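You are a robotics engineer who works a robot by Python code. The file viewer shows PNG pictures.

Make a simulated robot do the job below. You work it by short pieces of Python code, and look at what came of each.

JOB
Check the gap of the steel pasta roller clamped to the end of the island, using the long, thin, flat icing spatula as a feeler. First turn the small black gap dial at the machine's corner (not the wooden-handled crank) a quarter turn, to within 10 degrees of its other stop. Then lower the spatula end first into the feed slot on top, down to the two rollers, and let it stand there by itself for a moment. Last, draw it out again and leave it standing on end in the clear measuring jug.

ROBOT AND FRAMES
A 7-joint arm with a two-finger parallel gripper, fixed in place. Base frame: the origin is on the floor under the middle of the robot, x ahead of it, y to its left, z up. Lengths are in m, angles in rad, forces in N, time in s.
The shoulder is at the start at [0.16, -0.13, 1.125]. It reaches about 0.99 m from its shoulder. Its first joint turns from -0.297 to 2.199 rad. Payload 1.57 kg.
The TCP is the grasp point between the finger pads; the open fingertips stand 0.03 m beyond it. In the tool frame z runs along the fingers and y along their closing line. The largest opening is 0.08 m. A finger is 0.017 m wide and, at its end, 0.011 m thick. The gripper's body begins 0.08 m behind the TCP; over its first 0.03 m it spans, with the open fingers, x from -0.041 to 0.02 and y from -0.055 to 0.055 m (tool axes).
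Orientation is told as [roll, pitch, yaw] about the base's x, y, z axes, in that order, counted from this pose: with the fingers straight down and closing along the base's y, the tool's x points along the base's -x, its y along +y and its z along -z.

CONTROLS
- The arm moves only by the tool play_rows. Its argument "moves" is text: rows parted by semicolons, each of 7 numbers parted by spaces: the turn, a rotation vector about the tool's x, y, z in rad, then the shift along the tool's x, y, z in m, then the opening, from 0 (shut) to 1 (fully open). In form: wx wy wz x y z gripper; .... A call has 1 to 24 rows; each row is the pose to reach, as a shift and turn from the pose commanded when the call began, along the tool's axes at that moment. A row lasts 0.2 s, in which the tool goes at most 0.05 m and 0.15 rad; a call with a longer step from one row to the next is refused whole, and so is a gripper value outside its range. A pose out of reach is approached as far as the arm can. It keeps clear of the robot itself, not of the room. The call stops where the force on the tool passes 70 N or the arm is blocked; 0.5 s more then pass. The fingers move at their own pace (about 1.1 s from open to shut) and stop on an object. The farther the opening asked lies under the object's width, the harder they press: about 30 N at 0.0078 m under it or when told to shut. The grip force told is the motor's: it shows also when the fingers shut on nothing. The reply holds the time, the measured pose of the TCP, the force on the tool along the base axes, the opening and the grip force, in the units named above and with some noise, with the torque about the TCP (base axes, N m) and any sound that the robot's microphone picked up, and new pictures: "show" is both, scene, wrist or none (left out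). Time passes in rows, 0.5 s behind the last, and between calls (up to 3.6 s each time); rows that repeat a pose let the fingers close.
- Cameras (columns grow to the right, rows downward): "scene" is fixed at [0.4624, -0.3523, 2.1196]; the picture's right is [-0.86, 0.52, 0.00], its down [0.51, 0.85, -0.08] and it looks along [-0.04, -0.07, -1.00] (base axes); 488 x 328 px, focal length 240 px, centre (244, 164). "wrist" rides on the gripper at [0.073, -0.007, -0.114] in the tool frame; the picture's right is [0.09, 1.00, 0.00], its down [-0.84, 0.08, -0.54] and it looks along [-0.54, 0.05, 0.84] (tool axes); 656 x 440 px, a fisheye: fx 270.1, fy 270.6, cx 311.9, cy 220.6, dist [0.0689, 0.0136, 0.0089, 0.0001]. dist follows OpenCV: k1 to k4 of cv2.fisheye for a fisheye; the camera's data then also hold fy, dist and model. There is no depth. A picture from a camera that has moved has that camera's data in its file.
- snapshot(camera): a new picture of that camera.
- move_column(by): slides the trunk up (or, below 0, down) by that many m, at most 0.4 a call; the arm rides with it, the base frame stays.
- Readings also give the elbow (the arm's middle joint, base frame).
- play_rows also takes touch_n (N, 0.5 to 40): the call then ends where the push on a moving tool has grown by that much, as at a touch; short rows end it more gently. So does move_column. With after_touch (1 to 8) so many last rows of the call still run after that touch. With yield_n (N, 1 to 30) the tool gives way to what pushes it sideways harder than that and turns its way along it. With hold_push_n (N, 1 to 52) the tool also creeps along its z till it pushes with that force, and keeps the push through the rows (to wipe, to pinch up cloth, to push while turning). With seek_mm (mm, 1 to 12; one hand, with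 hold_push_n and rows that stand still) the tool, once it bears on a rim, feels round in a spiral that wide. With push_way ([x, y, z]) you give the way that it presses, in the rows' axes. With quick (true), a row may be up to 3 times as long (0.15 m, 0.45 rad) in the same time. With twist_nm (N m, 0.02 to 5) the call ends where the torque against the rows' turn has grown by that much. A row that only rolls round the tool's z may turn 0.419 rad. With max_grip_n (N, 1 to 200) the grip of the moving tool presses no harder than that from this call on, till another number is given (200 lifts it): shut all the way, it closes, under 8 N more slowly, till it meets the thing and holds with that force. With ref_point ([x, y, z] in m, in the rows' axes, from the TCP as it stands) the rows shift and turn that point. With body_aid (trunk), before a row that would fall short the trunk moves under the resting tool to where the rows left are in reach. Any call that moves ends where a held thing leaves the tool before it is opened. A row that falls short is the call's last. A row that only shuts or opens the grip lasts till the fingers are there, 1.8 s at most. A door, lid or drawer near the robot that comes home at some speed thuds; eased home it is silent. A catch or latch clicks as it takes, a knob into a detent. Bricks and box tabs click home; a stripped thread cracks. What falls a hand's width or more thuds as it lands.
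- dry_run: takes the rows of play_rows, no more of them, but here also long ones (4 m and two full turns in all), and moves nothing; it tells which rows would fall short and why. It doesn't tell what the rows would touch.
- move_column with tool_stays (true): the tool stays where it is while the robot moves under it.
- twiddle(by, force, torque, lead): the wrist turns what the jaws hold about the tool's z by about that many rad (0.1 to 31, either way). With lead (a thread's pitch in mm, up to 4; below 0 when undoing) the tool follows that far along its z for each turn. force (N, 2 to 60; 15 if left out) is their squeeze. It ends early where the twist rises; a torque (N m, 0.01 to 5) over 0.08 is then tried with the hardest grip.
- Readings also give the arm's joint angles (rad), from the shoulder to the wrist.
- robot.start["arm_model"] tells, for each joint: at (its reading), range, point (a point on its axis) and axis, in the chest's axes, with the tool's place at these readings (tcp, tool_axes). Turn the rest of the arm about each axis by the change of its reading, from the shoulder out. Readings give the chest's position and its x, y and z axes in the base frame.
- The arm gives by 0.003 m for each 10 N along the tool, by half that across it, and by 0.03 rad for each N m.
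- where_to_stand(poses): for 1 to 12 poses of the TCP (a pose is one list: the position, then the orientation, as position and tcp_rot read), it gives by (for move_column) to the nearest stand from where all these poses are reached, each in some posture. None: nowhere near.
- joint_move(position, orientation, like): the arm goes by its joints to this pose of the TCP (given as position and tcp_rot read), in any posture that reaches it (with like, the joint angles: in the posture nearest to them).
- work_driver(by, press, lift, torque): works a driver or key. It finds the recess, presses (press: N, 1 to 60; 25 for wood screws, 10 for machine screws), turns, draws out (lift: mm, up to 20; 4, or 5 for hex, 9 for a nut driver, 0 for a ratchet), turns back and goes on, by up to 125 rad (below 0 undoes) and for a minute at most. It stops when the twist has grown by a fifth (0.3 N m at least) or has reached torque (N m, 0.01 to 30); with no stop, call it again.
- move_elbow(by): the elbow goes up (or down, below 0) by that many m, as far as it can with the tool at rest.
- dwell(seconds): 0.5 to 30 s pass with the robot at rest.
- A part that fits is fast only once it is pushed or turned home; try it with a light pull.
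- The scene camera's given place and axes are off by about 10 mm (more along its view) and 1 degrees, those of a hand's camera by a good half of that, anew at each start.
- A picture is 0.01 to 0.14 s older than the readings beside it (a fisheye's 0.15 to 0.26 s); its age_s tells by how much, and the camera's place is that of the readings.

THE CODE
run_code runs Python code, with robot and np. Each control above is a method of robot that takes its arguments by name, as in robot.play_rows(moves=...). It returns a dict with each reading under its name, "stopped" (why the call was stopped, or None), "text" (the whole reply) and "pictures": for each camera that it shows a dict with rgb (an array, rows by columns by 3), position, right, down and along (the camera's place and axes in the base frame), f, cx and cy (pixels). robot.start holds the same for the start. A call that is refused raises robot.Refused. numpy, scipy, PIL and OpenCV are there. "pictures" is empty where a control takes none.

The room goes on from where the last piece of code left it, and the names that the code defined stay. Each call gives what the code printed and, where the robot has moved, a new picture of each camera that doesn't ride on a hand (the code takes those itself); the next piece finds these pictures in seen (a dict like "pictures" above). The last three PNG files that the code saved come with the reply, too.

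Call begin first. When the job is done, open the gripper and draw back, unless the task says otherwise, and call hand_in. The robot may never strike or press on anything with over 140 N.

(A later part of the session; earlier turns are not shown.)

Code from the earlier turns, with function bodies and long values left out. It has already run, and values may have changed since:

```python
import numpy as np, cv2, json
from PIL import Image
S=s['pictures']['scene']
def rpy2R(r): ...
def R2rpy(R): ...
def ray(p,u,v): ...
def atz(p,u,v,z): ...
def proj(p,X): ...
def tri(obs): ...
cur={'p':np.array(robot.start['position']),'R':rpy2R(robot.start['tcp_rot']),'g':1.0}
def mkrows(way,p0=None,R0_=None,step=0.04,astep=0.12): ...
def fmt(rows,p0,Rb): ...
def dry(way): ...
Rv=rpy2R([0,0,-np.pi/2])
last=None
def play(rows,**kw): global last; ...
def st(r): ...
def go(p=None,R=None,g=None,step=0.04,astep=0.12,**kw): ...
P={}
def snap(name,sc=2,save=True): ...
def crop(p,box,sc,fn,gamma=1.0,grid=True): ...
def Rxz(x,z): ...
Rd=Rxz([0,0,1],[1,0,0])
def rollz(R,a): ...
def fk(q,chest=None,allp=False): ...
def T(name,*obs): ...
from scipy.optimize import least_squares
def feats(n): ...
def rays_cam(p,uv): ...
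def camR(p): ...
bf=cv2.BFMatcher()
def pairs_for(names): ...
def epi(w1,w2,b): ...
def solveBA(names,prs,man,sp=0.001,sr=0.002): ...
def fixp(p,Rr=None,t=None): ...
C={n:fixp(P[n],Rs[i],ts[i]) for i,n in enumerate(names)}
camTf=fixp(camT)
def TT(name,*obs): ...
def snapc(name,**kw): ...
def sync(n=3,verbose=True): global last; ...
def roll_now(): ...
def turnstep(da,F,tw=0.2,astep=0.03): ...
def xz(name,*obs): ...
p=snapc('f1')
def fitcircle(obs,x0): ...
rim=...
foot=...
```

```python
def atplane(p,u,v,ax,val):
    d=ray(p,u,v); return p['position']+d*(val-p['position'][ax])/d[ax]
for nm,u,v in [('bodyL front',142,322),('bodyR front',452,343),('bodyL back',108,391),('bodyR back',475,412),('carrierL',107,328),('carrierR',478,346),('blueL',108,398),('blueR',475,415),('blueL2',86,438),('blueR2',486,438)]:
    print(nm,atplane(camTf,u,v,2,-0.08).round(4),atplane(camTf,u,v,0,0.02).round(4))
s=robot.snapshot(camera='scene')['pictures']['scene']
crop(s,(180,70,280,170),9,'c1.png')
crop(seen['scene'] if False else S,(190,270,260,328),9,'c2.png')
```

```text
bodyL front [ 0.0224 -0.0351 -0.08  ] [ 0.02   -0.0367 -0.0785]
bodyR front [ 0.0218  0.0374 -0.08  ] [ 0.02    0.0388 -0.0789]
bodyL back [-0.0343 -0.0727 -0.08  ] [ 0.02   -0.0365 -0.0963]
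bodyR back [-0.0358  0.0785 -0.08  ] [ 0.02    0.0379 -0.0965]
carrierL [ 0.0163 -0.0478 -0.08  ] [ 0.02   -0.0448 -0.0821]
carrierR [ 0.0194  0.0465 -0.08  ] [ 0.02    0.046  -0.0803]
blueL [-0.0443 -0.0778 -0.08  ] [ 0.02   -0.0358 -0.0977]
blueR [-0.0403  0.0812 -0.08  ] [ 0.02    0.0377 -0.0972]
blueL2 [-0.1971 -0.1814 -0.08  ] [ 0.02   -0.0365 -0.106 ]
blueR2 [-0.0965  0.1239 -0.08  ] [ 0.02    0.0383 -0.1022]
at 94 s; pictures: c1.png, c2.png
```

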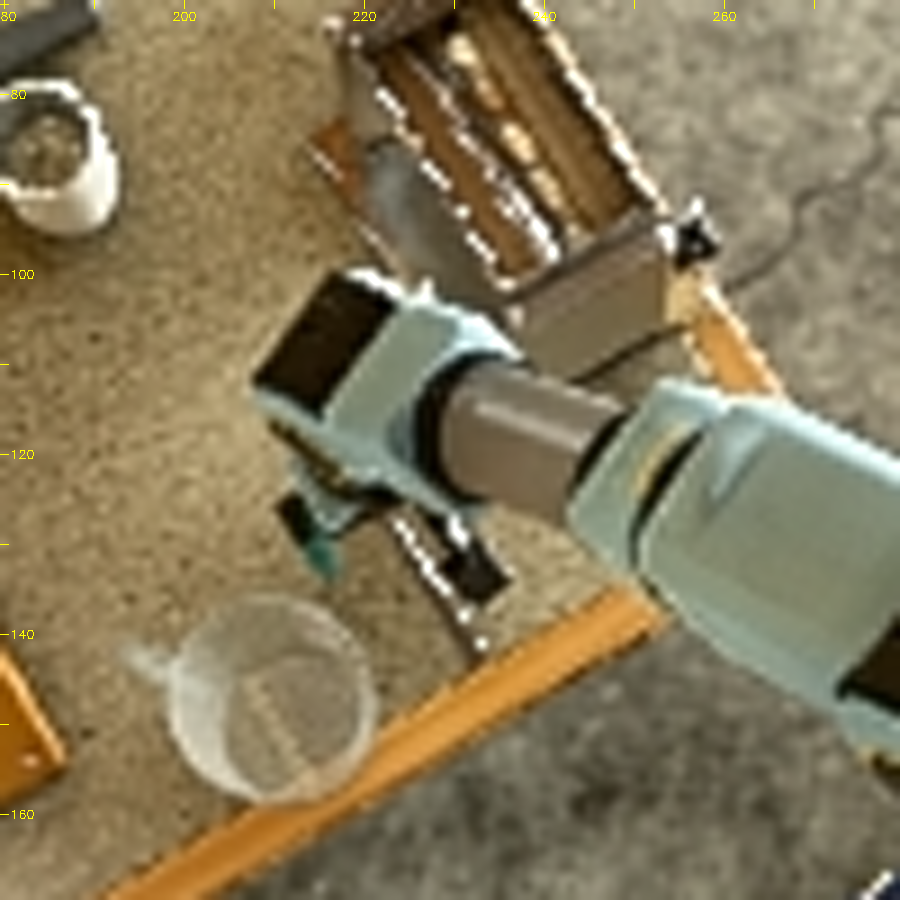

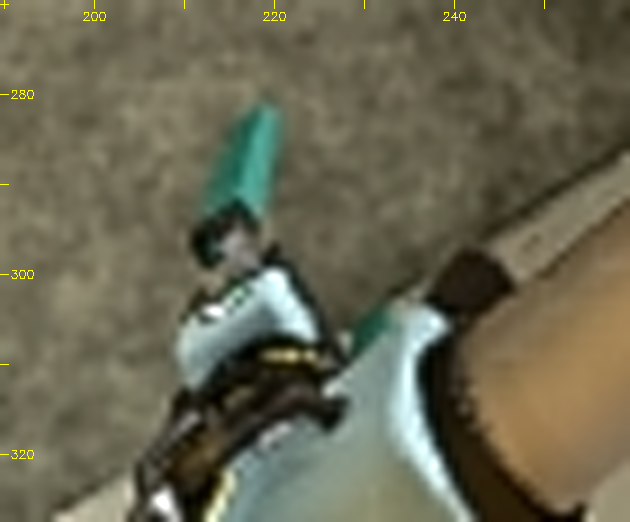

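```python
def touchdown(x,y,ztop=0.945,zlow=0.925,n=2.5):
    go([x,y,ztop],Rv,0.0)
    sync(1,False)
    r=play(mkrows([([x,y,zlow],Rv,0.0)],step=0.001),touch_n=n) if False else robot.play_rows(moves=fmt(mkrows([(np.array([x,y,zlow]),Rv,0.0)],step=0.001),cur['p'],cur['R']),touch_n=n)
    F,Tq=sync(3); print('  stopped:',r['stopped'],'tip z',round(cur['p'][2]-0.03,4))
    z=cur['p'][2]
    go([x,y,ztop],Rv,0.0)
    return z
go(g=0.0,max_grip_n=10)
z1=touchdown(0.36,-0.60)
z2=touchdown(0.382,-0.60)
z3=touchdown(0.382,-0.67)
```

```text
t 99.5 p [0.3797, -0.6211, 0.9999] rpy [0.004, 0.002, -1.569] F [0.8, 0.0, -0.5] T [0.02, 0.02, -0.01] w 0.0 gf 0.0 q [1.145, 0.569, -0.01, 1.754, 0.014, 0.817, 0.407] el [0.2628, -0.3563, 1.4431] stop None {}
t 100.3 p [0.3593, -0.5981, 0.942] rpy [0.001, -0.004, -1.57] F [-0.6, 0.9, 0.3] T [-0.03, 0.04, -0.03] w 0.0 gf 0.0 q [1.154, 0.614, -0.019, 1.887, 0.016, 0.635, 0.387] el [0.267, -0.3729, 1.4307] stop None {}
sync [ 0.3589 -0.6004  0.9407] F [ 0.27 -0.13  0.53] T [ 0.    -0.003  0.003] w 0.0 gf 0.1
  stopped: stopped in row 6: the force on the tool changed by as much as was asked; the commanded pose now lies on the row's line, as far along as the tool got tip z 0.9107
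t 104.5 p [0.3616, -0.5986, 0.9446] rpy [0.006, 0.002, -1.571] F [0.7, 0.7, -0.5] T [0.0, 0.02, -0.01] w 0.0 gf 0.0 q [1.157, 0.611, -0.014, 1.881, 0.021, 0.651, 0.386] el [0.2647, -0.3698, 1.4328] stop None {}
t 105.1 p [0.382, -0.599, 0.9458] rpy [0.004, 0.004, -1.571] F [-0.1, -0.4, -0.2] T [-0.04, -0.03, 0.0] w 0.0 gf 0.1 q [1.119, 0.628, -0.017, 1.845, 0.021, 0.672, 0.421] el [0.2744, -0.3728, 1.4253] stop None {}
sync [ 0.3836 -0.5995  0.9443] F [0.27 0.   1.47] T [-0.013  0.017  0.017] w 0.0 gf 0.0
  stopped: stopped in row 3: the force on the tool changed by as much as was asked; the commanded pose now lies on the row's line, as far along as the tool got tip z 0.9143
t 108.8 p [0.3805, -0.5997, 0.9446] rpy [-0.008, 0.001, -1.58] F [0.6, 0.3, 0.4] T [0.01, -0.02, 0.01] w 0.0 gf 0.1 q [1.108, 0.628, -0.03, 1.848, 0.016, 0.67, 0.436] el [0.2793, -0.3704, 1.4249] stop None {}
t 109.7 p [0.3784, -0.6684, 0.9445] rpy [-0.008, 0.003, -1.58] F [-0.1, 0.1, -0.5] T [-0.01, -0.02, 0.01] w 0.0 gf 0.1 q [1.162, 0.742, -0.031, 1.611, 0.019, 0.796, 0.38] el [0.2797, -0.4066, 1.3967] stop None {}
sync [ 0.3795 -0.6693  0.9451] F [-0.33 -0.5   0.  ] T [-0.027  0.     0.   ] w 0.0 gf 0.0
  stopped: stopped in row 3: the force on the tool changed by as much as was asked; the commanded pose now lies on the row's line, as far along as the tool got tip z 0.9151
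t 113.6 p [0.3827, -0.6698, 0.9444] rpy [-0.001, -0.003, -1.568] F [-0.8, 0.3, 1.6] T [-0.01, -0.01, -0.02] w 0.0 gf 0.1 q [1.161, 0.745, -0.026, 1.607, 0.021, 0.785, 0.375] el [0.2786, -0.4088, 1.3963] stop None {}
at 114 s; pictures: scene
```

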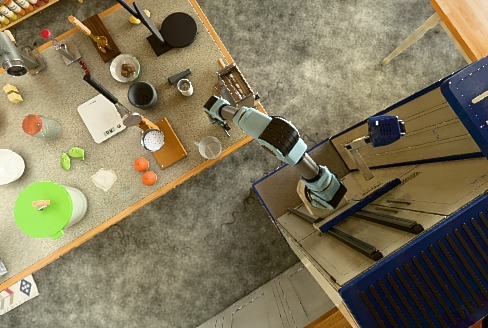

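```python
go([0.381,-0.669,0.96],Rv)
go([0.381,-0.62,1.00],Rv,0.45); sync(2); p=snapc('f2',save=False)
a=crop(p,(240,20,400,340),4,'c1.png',0.8)
for X in ([0.3759,-0.5441,0.903],[0.3886,-0.5437,0.903],[0.3673,-0.7581,0.903],[0.397,-0.7582,0.903],[0.3708,-0.6523,.903],[0.3934,-0.6512,.903]):
    u,v=proj(p,X); cv2.circle(a,(int((u-240+.5)*4),int((v-20+.5)*4)),3,(255,0,0),-1)
Image.fromarray(a).save('c1.png')
def touchdown(x,y,ztop=0.955,zlow=0.932,n=5):
    go([x,y,ztop],Rv,0.0); sync(1,False)
    p0=cur['p'].copy()
    r=robot.play_rows(moves=fmt(mkrows([(np.array([p0[0],p0[1],zlow]),cur['R'],0.0)],step=0.001),cur['p'],cur['R']),touch_n=n)
    F,Tq=sync(3); print('  stopped:',r['stopped'] is not None,'tip z',round(cur['p'][2]-0.03+max(F[2],0)*0.0000,4))
    z=cur['p'][2]
    go([x,y,ztop],Rv,0.0)
    return z
go(g=0.0)
z1=touchdown(0.355,-0.60)
z2=touchdown(0.382,-0.60)
z3=touchdown(0.382,-0.67)
```

```text
t 114.2 p [0.3824, -0.6696, 0.9597] rpy [0.002, 0.002, -1.569] F [-0.4, 0.6, 0.2] T [-0.01, -0.06, -0.04] w 0.0 gf 0.0 q [1.166, 0.723, -0.024, 1.6, 0.026, 0.822, 0.367] el [0.2744, -0.4017, 1.3998] stop None {}
t 115.1 p [0.3837, -0.6217, 0.9965] rpy [0.002, 0.002, -1.569] F [-0.3, 0.2, 0.2] T [0.0, 0.0, 0.0] w 0.036 gf 0.0 q [1.124, 0.579, -0.03, 1.747, 0.026, 0.817, 0.403] el [0.267, -0.358, 1.4413] stop None {}
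sync [ 0.3842 -0.6218  0.9968] F [0.15 0.15 0.25] T [-0.005 -0.025  0.01 ] w 0.036 gf 0.0
t 118.4 p [0.3842, -0.6214, 0.9969] rpy [0.004, 0.0, -1.569] F [-0.2, 0.1, 0.3] T [0.02, 0.0, -0.02] w 0.0002 gf 23.8 q [1.124, 0.579, -0.028, 1.749, 0.026, 0.815, 0.401] el [0.2703, -0.3586, 1.4392] stop None {}
t 119.2 p [0.3544, -0.6, 0.9547] rpy [0.004, 0.0, -1.569] F [0.3, 0.2, -0.1] T [0.0, 0.01, 0.03] w 0.0002 gf 23.4 q [1.159, 0.59, -0.03, 1.887, 0.033, 0.665, 0.36] el [0.2621, -0.3633, 1.4399] stop None {}
sync [ 0.3522 -0.5985  0.9396] F [ 0.07 -0.2  -0.03] T [-0.007 -0.017  0.   ] w 0.0002 gf 23.5
  stopped: True tip z 0.9096
t 126.5 p [0.3566, -0.5998, 0.9563] rpy [0.004, 0.0, -1.569] F [0.2, 0.2, 1.1] T [0.02, -0.01, 0.01] w 0.0002 gf 24.4 q [1.152, 0.586, -0.033, 1.881, 0.035, 0.674, 0.363] el [0.2629, -0.3642, 1.4371] stop None {}
t 127.1 p [0.3825, -0.6011, 0.9566] rpy [-0.007, -0.001, -1.57] F [0.3, -0.6, 0.4] T [-0.01, 0.0, -0.05] w 0.0002 gf 23.4 q [1.091, 0.611, -0.044, 1.836, 0.026, 0.7, 0.422] el [0.2802, -0.3624, 1.4318] stop None {}
sync [ 0.3836 -0.5979  0.9445] F [ 0.5  -0.7   1.97] T [-0.027 -0.02   0.007] w 0.0002 gf 23.4
  stopped: True tip z 0.9145
t 133.3 p [0.3805, -0.599, 0.9535] rpy [0.001, -0.004, -1.572] F [0.3, 0.5, -0.9] T [0.0, 0.01, -0.02] w 0.0002 gf 23.7 q [1.101, 0.607, -0.038, 1.854, 0.037, 0.675, 0.408] el [0.2762, -0.3646, 1.4291] stop None {}
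t 134.3 p [0.3823, -0.6712, 0.9525] rpy [0.001, 0.002, -1.57] F [0.1, 1.2, -0.3] T [0.03, 0.03, -0.02] w 0.0002 gf 23.6 q [1.154, 0.733, -0.042, 1.597, 0.04, 0.813, 0.358] el [0.2806, -0.4029, 1.3957] stop None {}
sync [ 0.3818 -0.6715  0.9461] F [0.37 0.27 0.07] T [ 0.01  -0.01  -0.003] w 0.0002 gf 23.6
  stopped: True tip z 0.9161
t 139.7 p [0.3825, -0.6696, 0.9536] rpy [0.003, 0.0, -1.57] F [0.3, 0.3, -0.2] T [-0.01, -0.02, 0.01] w 0.0002 gf 23.3 q [1.152, 0.73, -0.044, 1.602, 0.042, 0.81, 0.356] el [0.2767, -0.4018, 1.3985] stop None {}
at 140 s; pictures: scene, c1.png
```

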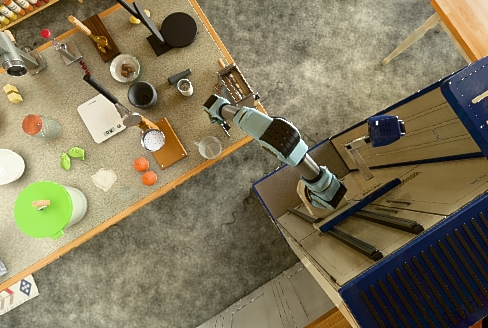

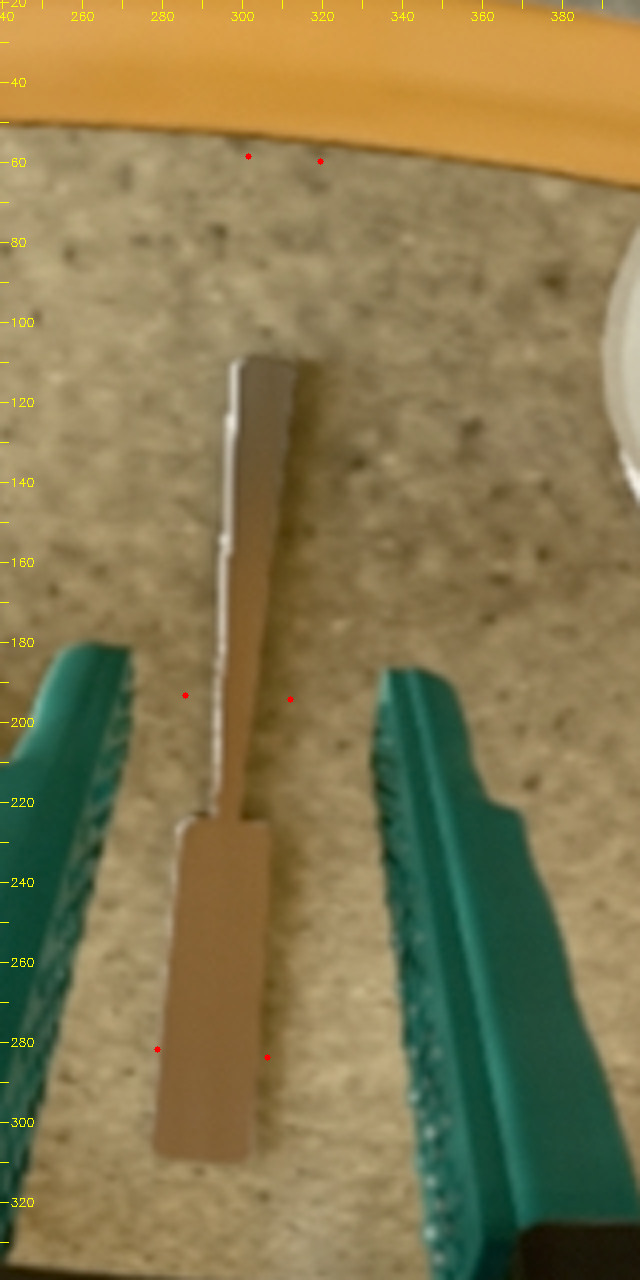

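```python
go([0.381,-0.62,0.97],Rv,0.4); sync(2); p=snapc('f3',save=False)
crop(p,(240,80,380,340),5,'c1.png',0.8)
for nm,u,v in [('hendL',297,112),('hendR',313.7,112),('neckL',292.3,221),('neckR',299.7,221),('bl',283.5,230),('br',307,231),('tl',278,305),('tr',302,306)]:
    print(nm,atz(C['f2'],u,v,0.909).round(4),atz(C['f2'],u,v,0.914).round(4))
```

```text
t 140.6 p [0.3824, -0.6183, 0.9712] rpy [0.001, -0.003, -1.57] F [0.0, 0.4, -0.8] T [0.03, -0.01, -0.04] w 0.032 gf 0.1 q [1.108, 0.611, -0.049, 1.782, 0.042, 0.747, 0.391] el [0.2746, -0.3633, 1.4297] stop None {}
sync [ 0.3828 -0.6184  0.971 ] F [ 0.   -0.15 -0.25] T [ 0.015 -0.005  0.005] w 0.032 gf 0.1
hendL [ 0.3759 -0.5821  0.909 ] [ 0.376  -0.5813  0.914 ]
hendR [ 0.3879 -0.5811  0.909 ] [ 0.3878 -0.5803  0.914 ]
neckL [ 0.3781 -0.6758  0.909 ] [ 0.3782 -0.6726  0.914 ]
neckR [ 0.3846 -0.6752  0.909 ] [ 0.3845 -0.672   0.914 ]
bl [ 0.3707 -0.686   0.909 ] [ 0.371  -0.6826  0.914 ]
br [ 0.3918 -0.6852  0.909 ] [ 0.3916 -0.6818  0.914 ]
tl [ 0.3673 -0.7897  0.909 ] [ 0.3677 -0.7837  0.914 ]
tr [ 0.3945 -0.7885  0.909 ] [ 0.3943 -0.7825  0.914 ]
at 142 s; pictures: scene, c1.png
```

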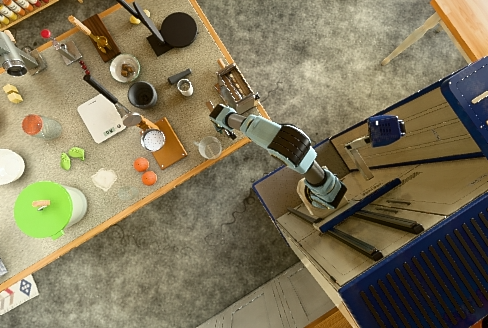

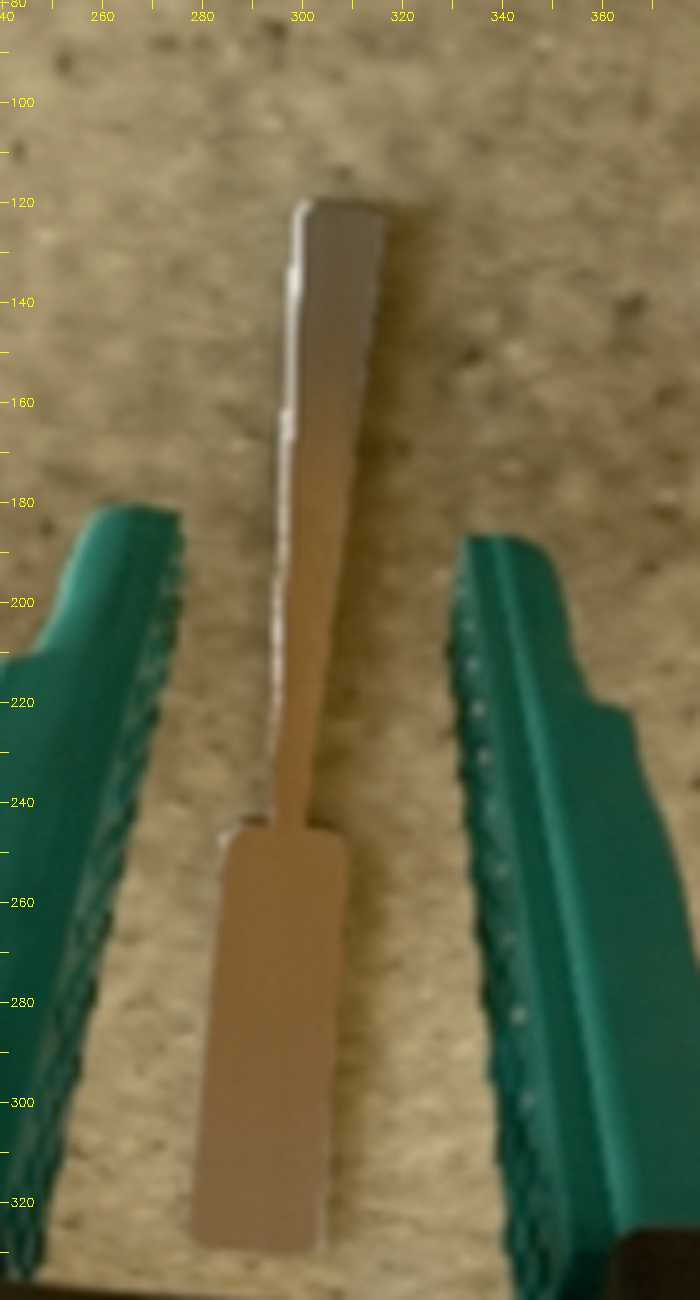

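```python
def goto(p,R=None,g=None,tol=0.0008,tries=2,**kw):
    R=cur['R'] if R is None else R
    p=np.array(p,float)
    r=play(mkrows([(p,R,cur['g'] if g is None else g)],step=kw.pop('step',0.04),astep=kw.pop('astep',0.12)),**kw); sync(1,False)
    print('at',cur['p'].round(4),'F',last['ft_force'],'T',last['torque'],'w',last['grip_width'],'gf',last['grip_force'],'rpy',last['tcp_rot'],r['stopped']); return r
goto([0.3817,-0.621,0.952],Rv,0.35)
r=robot.play_rows(moves=fmt(mkrows([(np.array([0.3817,-0.621,0.935]),Rv,0.35)],step=0.001),cur['p'],cur['R']),touch_n=5)
print(r['stopped']); F,_=sync(3)
p=snapc('g0',save=False); crop(p,(240,110,380,340),4,'c1.png',0.8)
```

```text
at [ 0.3805 -0.6206  0.9532] F [-0.1, 0.3, -0.1] T [0.02, -0.01, -0.03] w 0.0293 gf 0.0 rpy [0.001, 0.003, -1.571] None
stopped in row 16: the force on the tool changed by as much as was asked; the commanded pose now lies on the row's line, as far along as the tool got
sync [ 0.3784 -0.6241  0.9394] F [-0.93 -0.13 -0.5 ] T [0.    0.013 0.003] w 0.0287 gf 0.0
at 148 s; pictures: scene, c1.png
```

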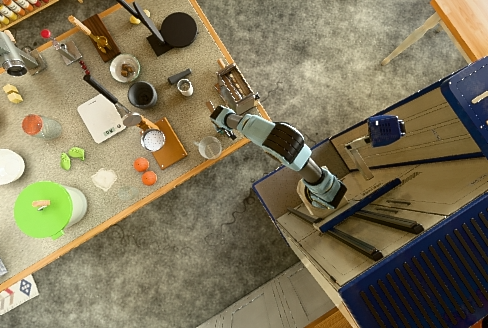

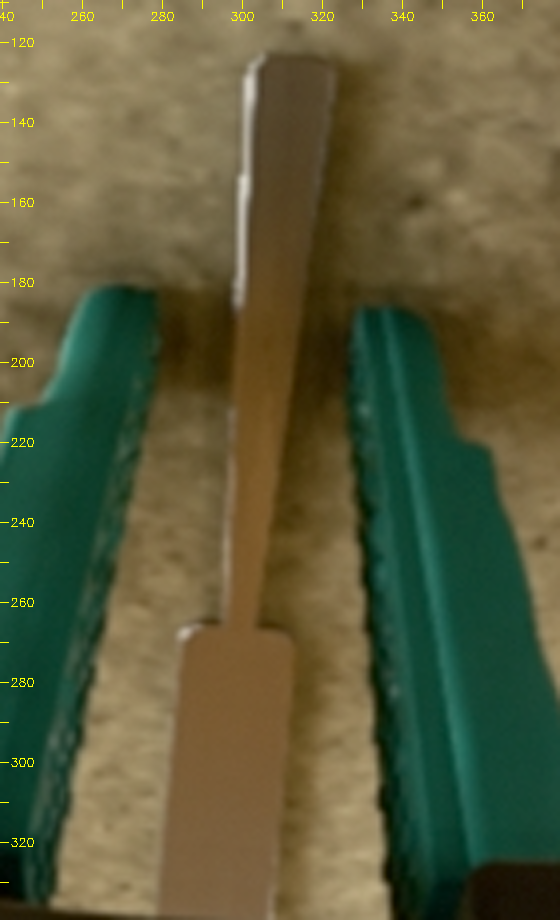

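```python
goto(cur['p']+[0.002,0,-0.0003],Rv,0.35)
r=play([(cur['p'],cur['R'],0.0)],max_grip_n=200); st(r); F0,T0=sync(3)
p=snapc('g1',save=False); a1_=crop(p,(240,110,380,340),4,'c1.png',0.8)
goto(cur['p']+[0,0,0.02],step=0.004); F1,T1=sync(4)
p=snapc('g2',save=False); a2_=crop(p,(240,110,380,340),4,'c1.png',0.8)
Image.fromarray(np.hstack([a1_,a2_])).save('c1.png')
```

```text
at [ 0.3808 -0.6209  0.9398] F [-1.7, -0.9, 1.3] T [-0.01, 0.05, 0.0] w 0.0284 gf 0.4 rpy [0.0, -0.004, -1.572] None
t 150.0 p [0.3816, -0.6219, 0.9386] rpy [0.0, -0.004, -1.572] F [1.2, 0.4, 2.9] T [0.01, 0.0, 0.0] w 0.0099 gf 30.2 q [1.11, 0.668, -0.049, 1.78, 0.047, 0.689, 0.386] el [0.2823, -0.3834, 1.4158] stop None {}
sync [ 0.3816 -0.6219  0.9386] F [ 0.97 -0.03  2.9 ] T [ 0.027  0.01  -0.013] w 0.0099 gf 30.3
at [ 0.381  -0.6231  0.9601] F [0.2, 0.1, 0.3] T [0.01, 0.02, -0.03] w 0.0099 gf 30.4 rpy [-0.001, -0.002, -1.568] None
sync [ 0.381  -0.623   0.9601] F [ 0.55 -0.22 -0.15] T [ 0.028 -0.008  0.02 ] w 0.0099 gf 29.9
at 155 s; pictures: scene, c1.png
```

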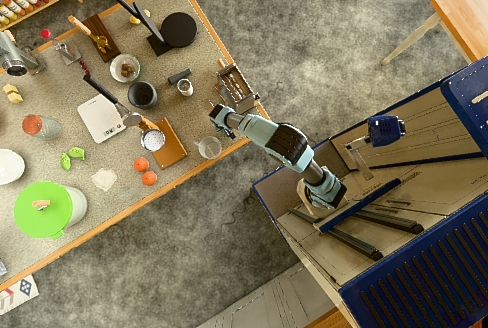

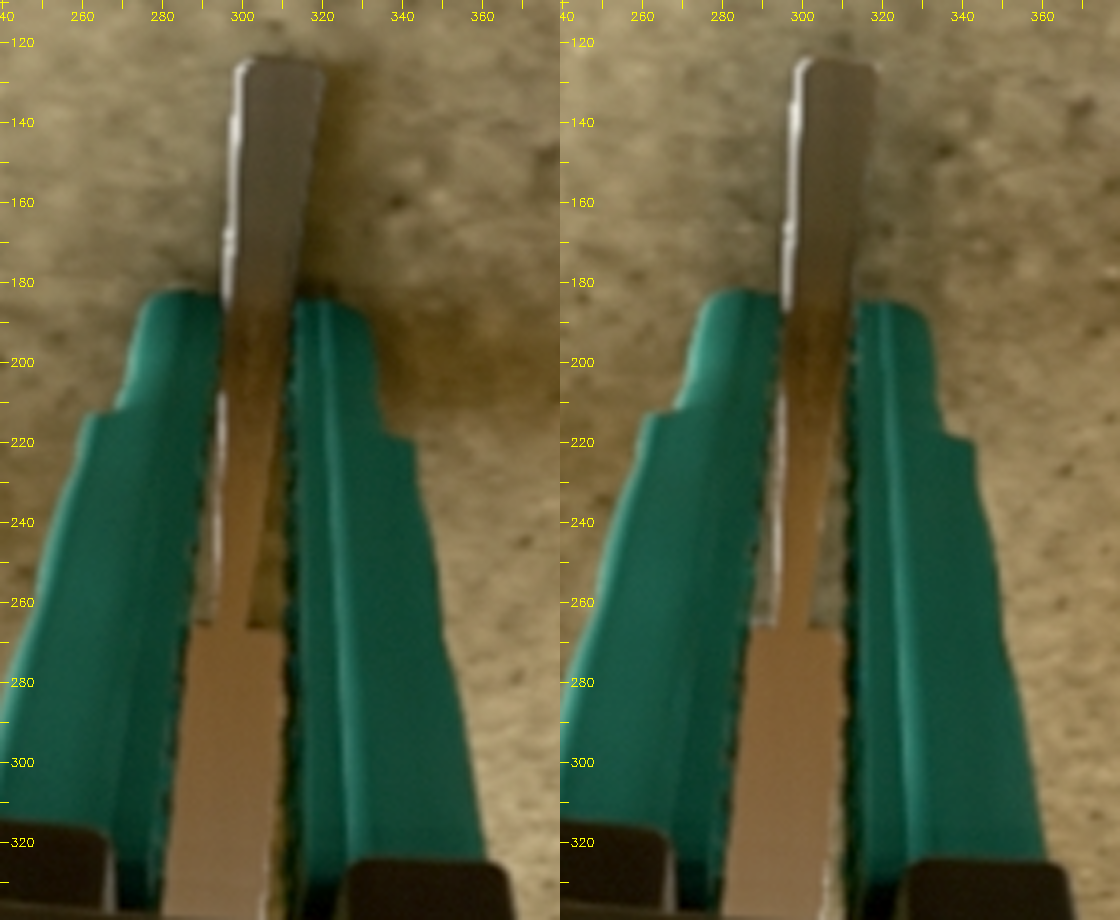

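```python
goto([0.37,-0.62,1.12],Rv,step=0.025)
goto([0.33,-0.64,1.27],Rv,step=0.03)
for y in (-0.72,-0.75):
    print(y,dry([([0.208,y,1.28],Rd,0),([0.208,y,1.24],Rd,0),([0.208,y,1.17],Rd,0),([0.208,y,1.07],Rd,0)]))
p=snapc('g3')
```

```text
at [ 0.3701 -0.6223  1.1207] F [0.0, 0.3, -0.3] T [0.05, -0.02, 0.03] w 0.0099 gf 30.3 rpy [-0.001, -0.002, -1.568] None
at [ 0.3315 -0.6389  1.2681] F [-0.2, 0.0, -0.5] T [0.03, 0.01, 0.02] w 0.0099 gf 30.2 rpy [0.004, 0.001, -1.576] None
-0.72 every row is in reach
-0.75 every row is in reach
at 160 s; pictures: scene, g3.png
```

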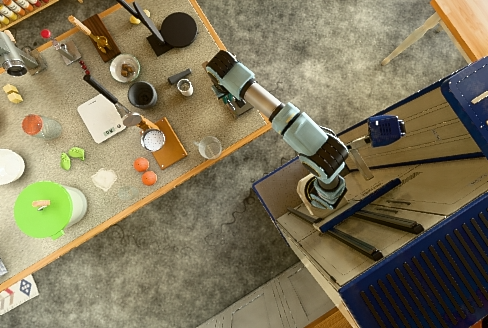

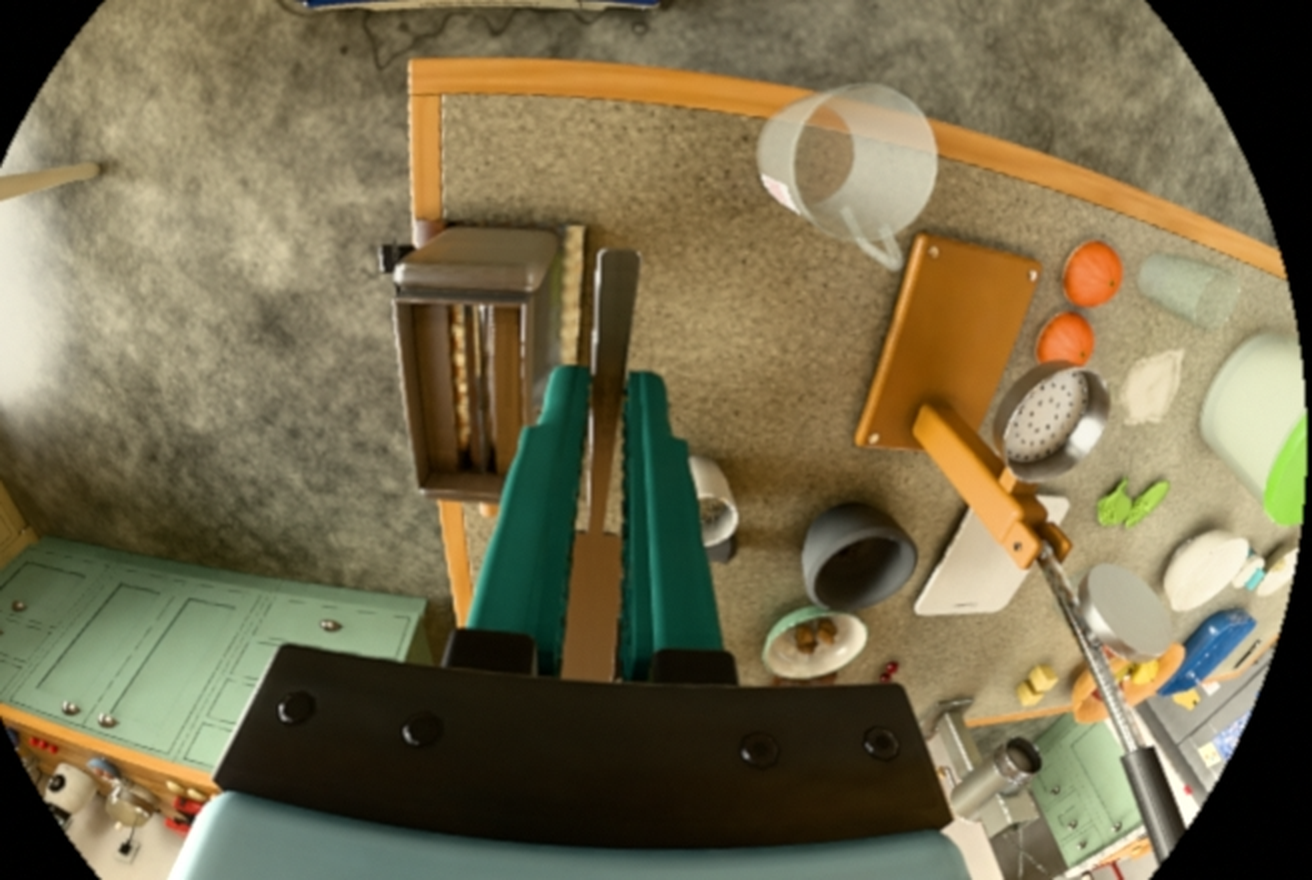

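```python
goto([0.208,-0.745,1.28],Rd,astep=0.08,step=0.02); st(last)
goto([0.208,-0.745,1.25],Rd,step=0.015); st(last)
p=snapc('h0')
s=robot.snapshot(camera='scene')['pictures']['scene']
crop(s,(200,30,300,130),9,'c1.png')
for nm,u,v in [('hend',309,124),('neck',298,266)]:
    print(nm,atplane(camTf,u,v,2,0.027).round(4))
```

```text
at [ 0.2075 -0.7434  1.2799] F [-0.1, -0.7, -1.0] T [0.0, -0.02, 0.01] w 0.0099 gf 29.9 rpy [0.504, 1.567, -2.634] None
t 167.3 p [0.2075, -0.7434, 1.2799] rpy [0.504, 1.567, -2.634] F [-0.1, -0.7, -1.0] T [0.0, -0.02, 0.01] w 0.0099 gf 29.9 q [1.913, 0.731, 0.103, 1.281, 1.391, 1.78, 1.121] el [0.0642, -0.4133, 1.3995] stop None {}
at [ 0.2074 -0.7448  1.2491] F [-0.1, 0.3, -0.9] T [0.0, 0.02, -0.02] w 0.0099 gf 30.3 rpy [-1.572, 1.566, 1.569] None
t 168.7 p [0.2074, -0.7448, 1.2491] rpy [-1.572, 1.566, 1.569] F [-0.1, 0.3, -0.9] T [0.0, 0.02, -0.02] w 0.0099 gf 30.3 q [1.913, 0.768, 0.103, 1.302, 1.379, 1.773, 1.068] el [0.0607, -0.4241, 1.3866] stop None {}
hend [0.0438 0.     0.027 ]
neck [-0.0518  0.0007  0.027 ]
at 169 s; pictures: scene, h0.png, c1.png
```

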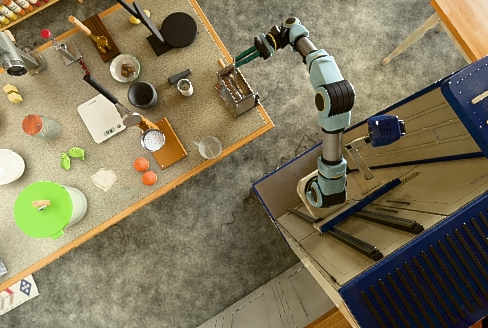

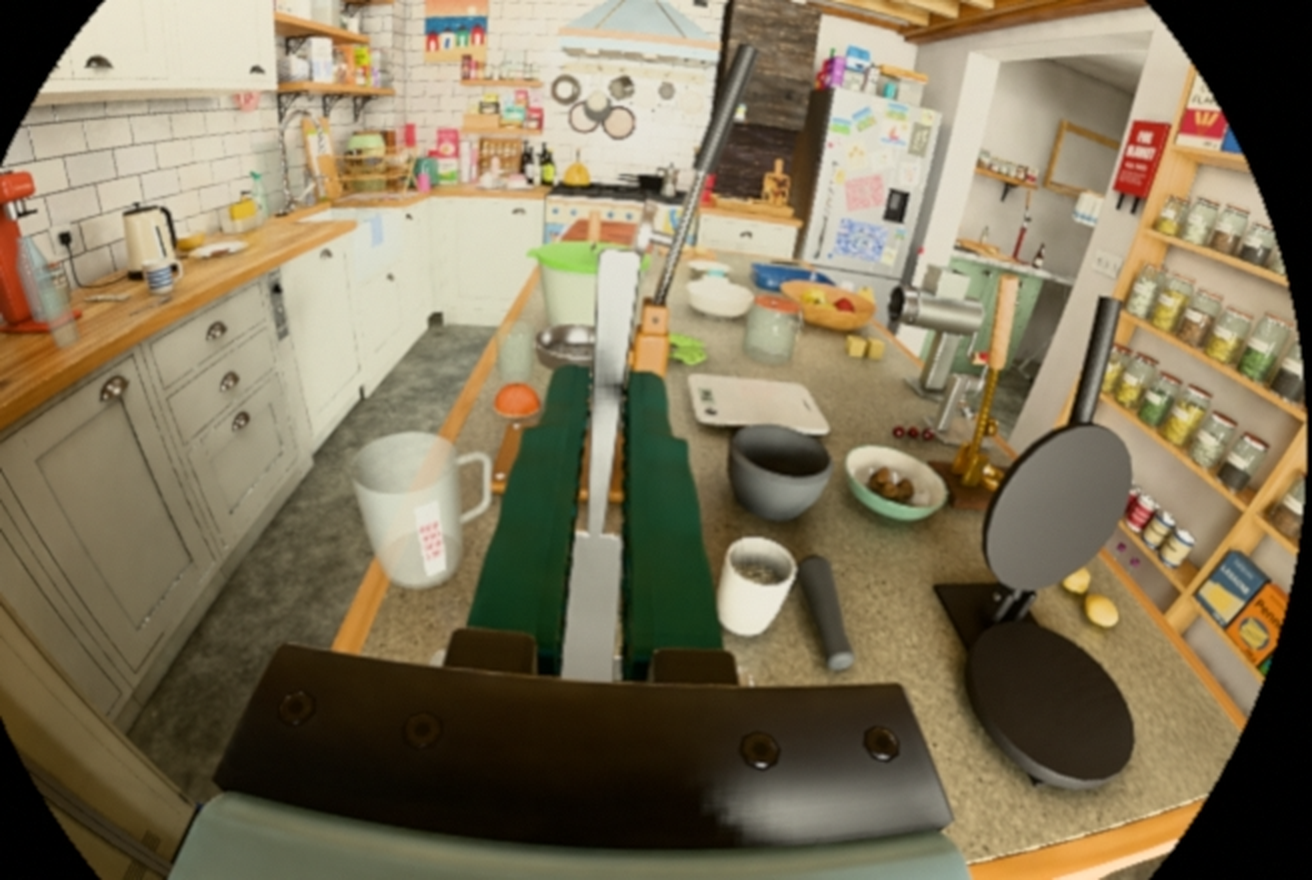

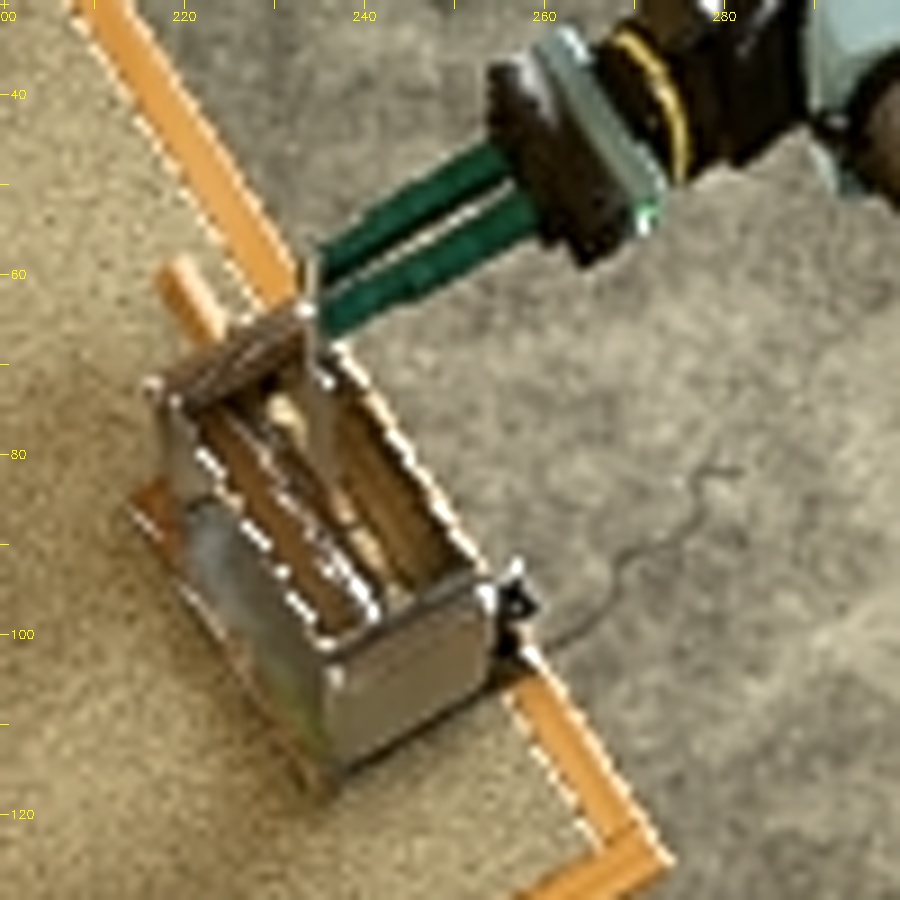

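```python
def probe(dz,n=2.5,step=0.001,tgt=None):
    p=cur['p']+[0,0,dz] if tgt is None else np.array(tgt,float)
    rows=mkrows([(p,cur['R'],cur['g'])],step=step)[:24]
    r=robot.play_rows(moves=fmt(rows,cur['p'],cur['R']),touch_n=n)
    print('stop:',r['stopped'],r['position'],r['ft_force'],r['torque']); F,Tq=sync(3); return r,F,Tq
goto([0.2082,-0.745,1.205],Rd,step=0.004,touch_n=3)
r,F,Tq=probe(-0.024)
p=snapc('h1',save=False); crop(p,(240,110,380,350),4,'c1.png',0.8)
s=robot.snapshot(camera='scene')['pictures']['scene']
crop(s,(200,30,300,130),9,'c2.png')
```

```text
at [ 0.2083 -0.7454  1.2049] F [-0.3, 0.1, -0.5] T [0.0, 0.02, 0.0] w 0.0099 gf 30.1 rpy [2.091, 1.564, -1.051] None
stop: stopped in row 8: the force on the tool changed by as much as was asked; the commanded pose now lies on the row's line, as far along as the tool got [0.2095, -0.7464, 1.2007] [0.4, -0.7, 0.4] [0.01, 0.01, 0.04]
sync [ 0.2094 -0.7464  1.2007] F [0.23 0.03 0.67] T [ 0.02   0.017 -0.007] w 0.0099 gf 29.4
at 176 s; pictures: scene, c1.png, c2.png
```

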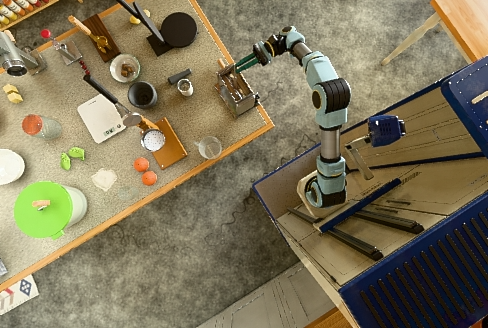

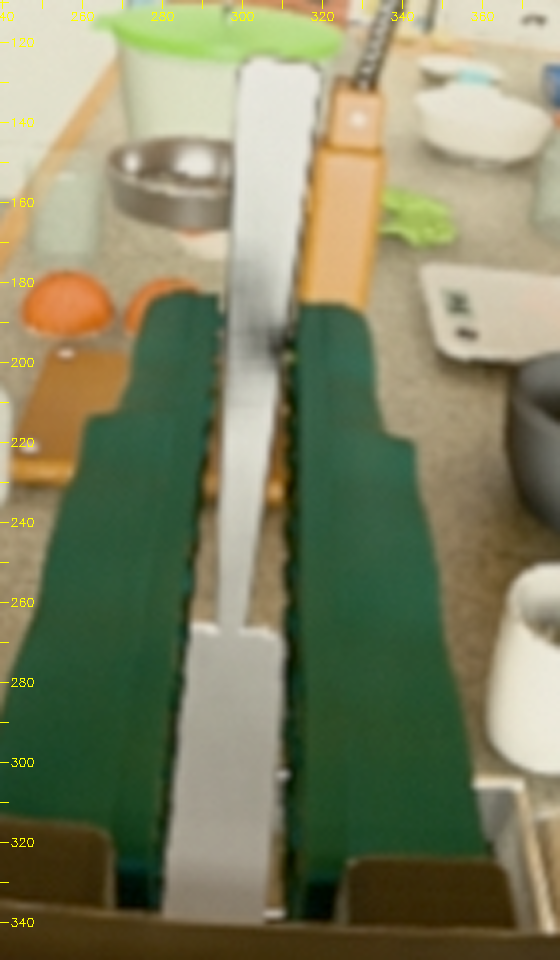

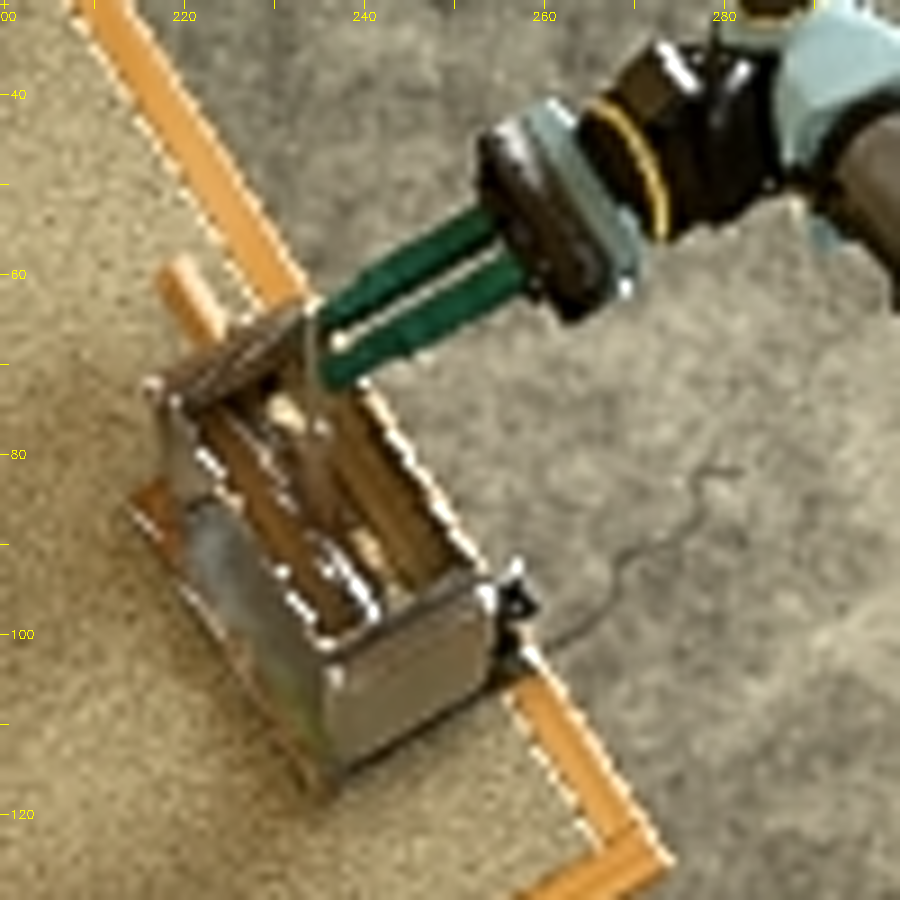

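```python
r,F,Tq=probe(-0.012,n=4)
p=snapc('h2',save=False); crop(p,(240,110,380,350),4,'c1.png',0.8)
def plane_h(n1,n2,box=(0.30,0.43,-0.85,-0.55)):
    (k1,d1),(k2,d2)=feats(n1),feats(n2)
    m=[a for a,b in bf.knnMatch(d1,d2,k=2) if a.distance<0.75*b.distance]
    Z=[]
    for a in m:
        X,e=tri([(C[n1],*k1[a.queryIdx]),(C[n2],*k2[a.trainIdx])])
        if np.abs(e).max()<2.5 and box[0]<X[0]<box[1] and box[2]<X[1]<box[3] and 0.87<X[2]<0.94: Z.append(X[2])
    print(n1,n2,len(Z),np.round(np.percentile(Z,[25,50,75]),4) if Z else None)
for a,b in [('a1','a2'),('a2','a3'),('a1','f0'),('f0','f1'),('a2','f0'),('f1','f3'),('f0','f3'),('f2','g0'),('e1','e2')]: plane_h(a,b)
```

```text
stop: stopped in row 4: the force on the tool changed by as much as was asked; the commanded pose now lies on the row's line, as far along as the tool got [0.2077, -0.7476, 1.2006] [0.2, -0.7, -0.3] [0.0, 0.0, 0.05]
sync [ 0.2078 -0.7476  1.2009] F [-0.17 -0.33 -0.27] T [0.013 0.007 0.003] w 0.0099 gf 29.4
a1 a2 76 [0.905  0.9053 0.9057]
a2 a3 63 [0.9048 0.9053 0.9057]
a1 f0 106 [0.9031 0.91   0.9207]
f0 f1 186 [0.903  0.905  0.9061]
a2 f0 83 [0.9081 0.9084 0.909 ]
f1 f3 139 [0.9097 0.9142 0.9162]
f0 f3 77 [0.9051 0.9056 0.9062]
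f2 g0 148 [0.9041 0.9064 0.9088]
e1 e2 38 [0.8997 0.9011 0.9021]
at 179 s; pictures: scene, c1.png
```

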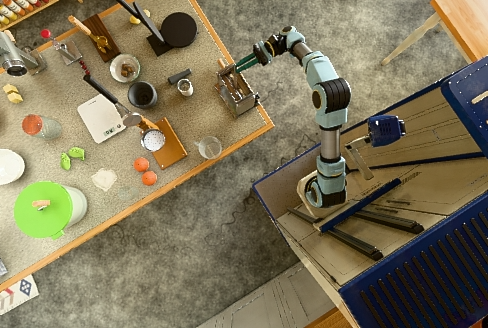

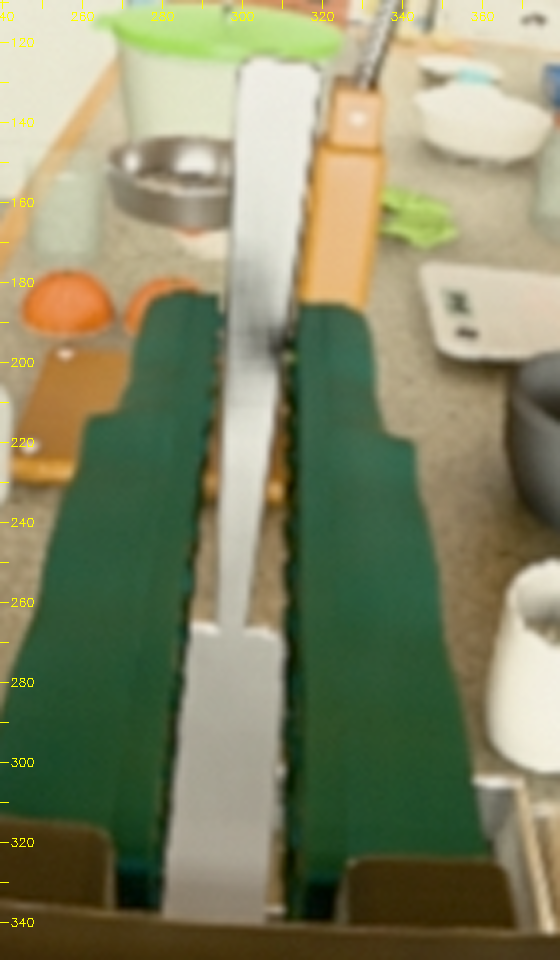

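```python
prof=[]
def probe_at(x,y=-0.746,z0=1.209,z1=1.186,n=3):
    play(mkrows([(np.array([cur['p'][0],cur['p'][1],z0]),Rd,0.0)],step=0.005)); 
    play(mkrows([(np.array([x,y,z0]),Rd,0.0)],step=0.005),touch_n=3); sync(1,False)
    rows=mkrows([(np.array([x,y,z1]),Rd,0.0)],step=0.001)[:24]
    r=robot.play_rows(moves=fmt(rows,cur['p'],cur['R']),touch_n=n)
    F,Tq=sync(2,False)
    pit=np.arctan2(cur['R'][0,0],cur['R'][2,0])
    tip=cur['p']+cur['R']@np.array([-0.17,0,0.029])
    print('x %.4f'%x,'stop',r['stopped'] is not None,cur['p'].round(4),'tip',tip.round(4),'F',F.round(1),'T',Tq.round(3),'w',last['grip_width'])
    prof.append((tip,F,Tq)); return r
for x in (0.203,0.213,0.198,0.218):
    r=probe_at(x)
    if r['stopped'] is None: break
p=snapc('h3',save=False); crop(p,(240,110,380,350),4,'c1.png',0.8)
```

```text
x 0.2030 stop True [ 0.2027 -0.7456  1.1978] tip [ 0.2317 -0.7457  1.0278] F [ 0.2 -0.4 -0. ] T [-0.02  -0.105  0.005] w 0.0099
x 0.2130 stop True [ 0.2123 -0.7448  1.205 ] tip [ 0.2408 -0.7448  1.0349] F [-0.  -0.6  0. ] T [-0.01   0.005 -0.005] w 0.0099
x 0.1980 stop True [ 0.1982 -0.7468  1.1974] tip [ 0.2275 -0.7464  1.0274] F [ 0.4 -0.2  0.4] T [-0.035 -0.12  -0.005] w 0.0099
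x 0.2180 stop True [ 0.2176 -0.7472  1.2046] tip [ 0.2471 -0.7472  1.0347] F [0.2 0.  0.4] T [-0.01   0.01   0.005] w 0.0099
at 204 s; pictures: scene, c1.png
```

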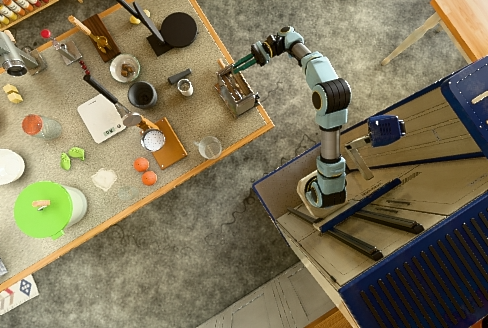

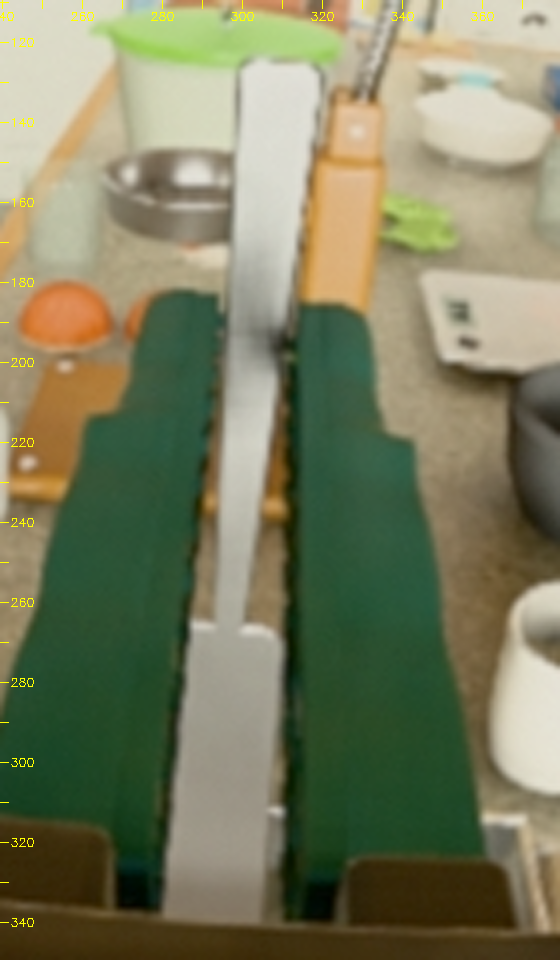

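```python
goto([cur['p'][0],cur['p'][1],1.28],Rd,step=0.01)
goto([0.33,-0.62,1.27],Rv,astep=0.08,step=0.02)
p=snapc('h4',save=False); crop(p,(240,110,380,350),4,'c1.png',0.8)
def Rh(ang,s):  # fingers level, pointing at heading ang, closing upright
    z=np.array([np.cos(ang),np.sin(ang),0]); y=np.array([0,0,s]); return np.stack([np.cross(y,z),y,z],1)
for ang in (-90,-105,-120,-75):
  for s in (1,-1):
    R=Rh(np.radians(ang),s); t=np.array([0.33,-0.475,0.912])
    print(ang,s,R[:,0].round(2),dry([([0.33,-0.50,1.05],Rv,1),(t-0.04*R[:,2]+[0,0,0.12],R,1),(t-0.06*R[:,2],R,1),(t,R,1)]))
```

```text
at [ 0.2184 -0.7447  1.2807] F [0.5, -0.1, 0.2] T [-0.01, 0.01, 0.0] w 0.0099 gf 30.4 rpy [-3.029, 1.566, 0.115] None
at [ 0.3319 -0.6212  1.2698] F [-0.2, 0.9, 0.1] T [0.02, -0.02, 0.02] w 0.0099 gf 29.8 rpy [-0.006, -0.004, -1.571] None
-90 1 [ 1.  0. -0.] would fall short: row 2, 3, 4 (row 2: joint 4 at its end (1 is at the shoulder); short by 0.047 m and 1.431 rad; another posture of the arm reaches the last pose; with body_aid the robot looks for a place from which the rows are in reach)
-90 -1 [-1. -0. -0.] would fall short: row 2, 3, 4 (row 2: joint 4 at its end (1 is at the shoulder); short by 0.029 m and 0.89 rad; another posture of the arm reaches the last pose; with body_aid the robot looks for a place from which the rows are in reach)
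-105 1 [ 0.97 -0.26  0.  ] would fall short: row 2, 3, 4 (row 2: joint 4 at its end (1 is at the shoulder); short by 0.047 m and 1.553 rad; another posture of the arm reaches the last pose; with body_aid the robot looks for a place from which the rows are in reach)
-105 -1 [-0.97  0.26  0.  ] would fall short: row 2, 3 (row 2: joint 4 at its end (1 is at the shoulder); short by 0.012 m and 0.314 rad; another posture of the arm reaches the last pose; with body_aid the robot looks for a place from which the rows are in reach)
-120 1 [ 0.87 -0.5   0.  ] would fall short: row 2, 3, 4 (row 2: joint 4 at its end (1 is at the shoulder); short by 0.045 m and 1.658 rad; another posture of the arm reaches the last pose; with body_aid the robot looks for a place from which the rows are in reach)
-120 -1 [-0.87  0.5   0.  ] every row is in reach
-75 1 [ 0.97  0.26 -0.  ] would fall short: row 2, 3, 4 (row 2: joint 4 at its end (1 is at the shoulder); short by 0.046 m and 1.309 rad; the last pose is in reach with the trunk moved by 0.05 m; with body_aid the robot looks for a place from which the rows are in reach)
-75 -1 [-0.97 -0.26 -0.  ] would fall short: row 2, 3, 4 (row 2: joint 4 at its end (1 is at the shoulder); short by 0.037 m and 1.222 rad; the last pose is in reach with the trunk moved by 0.05 m; with body_aid the robot looks for a place from which the rows are in reach)
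at 213 s; pictures: scene, c1.png
```

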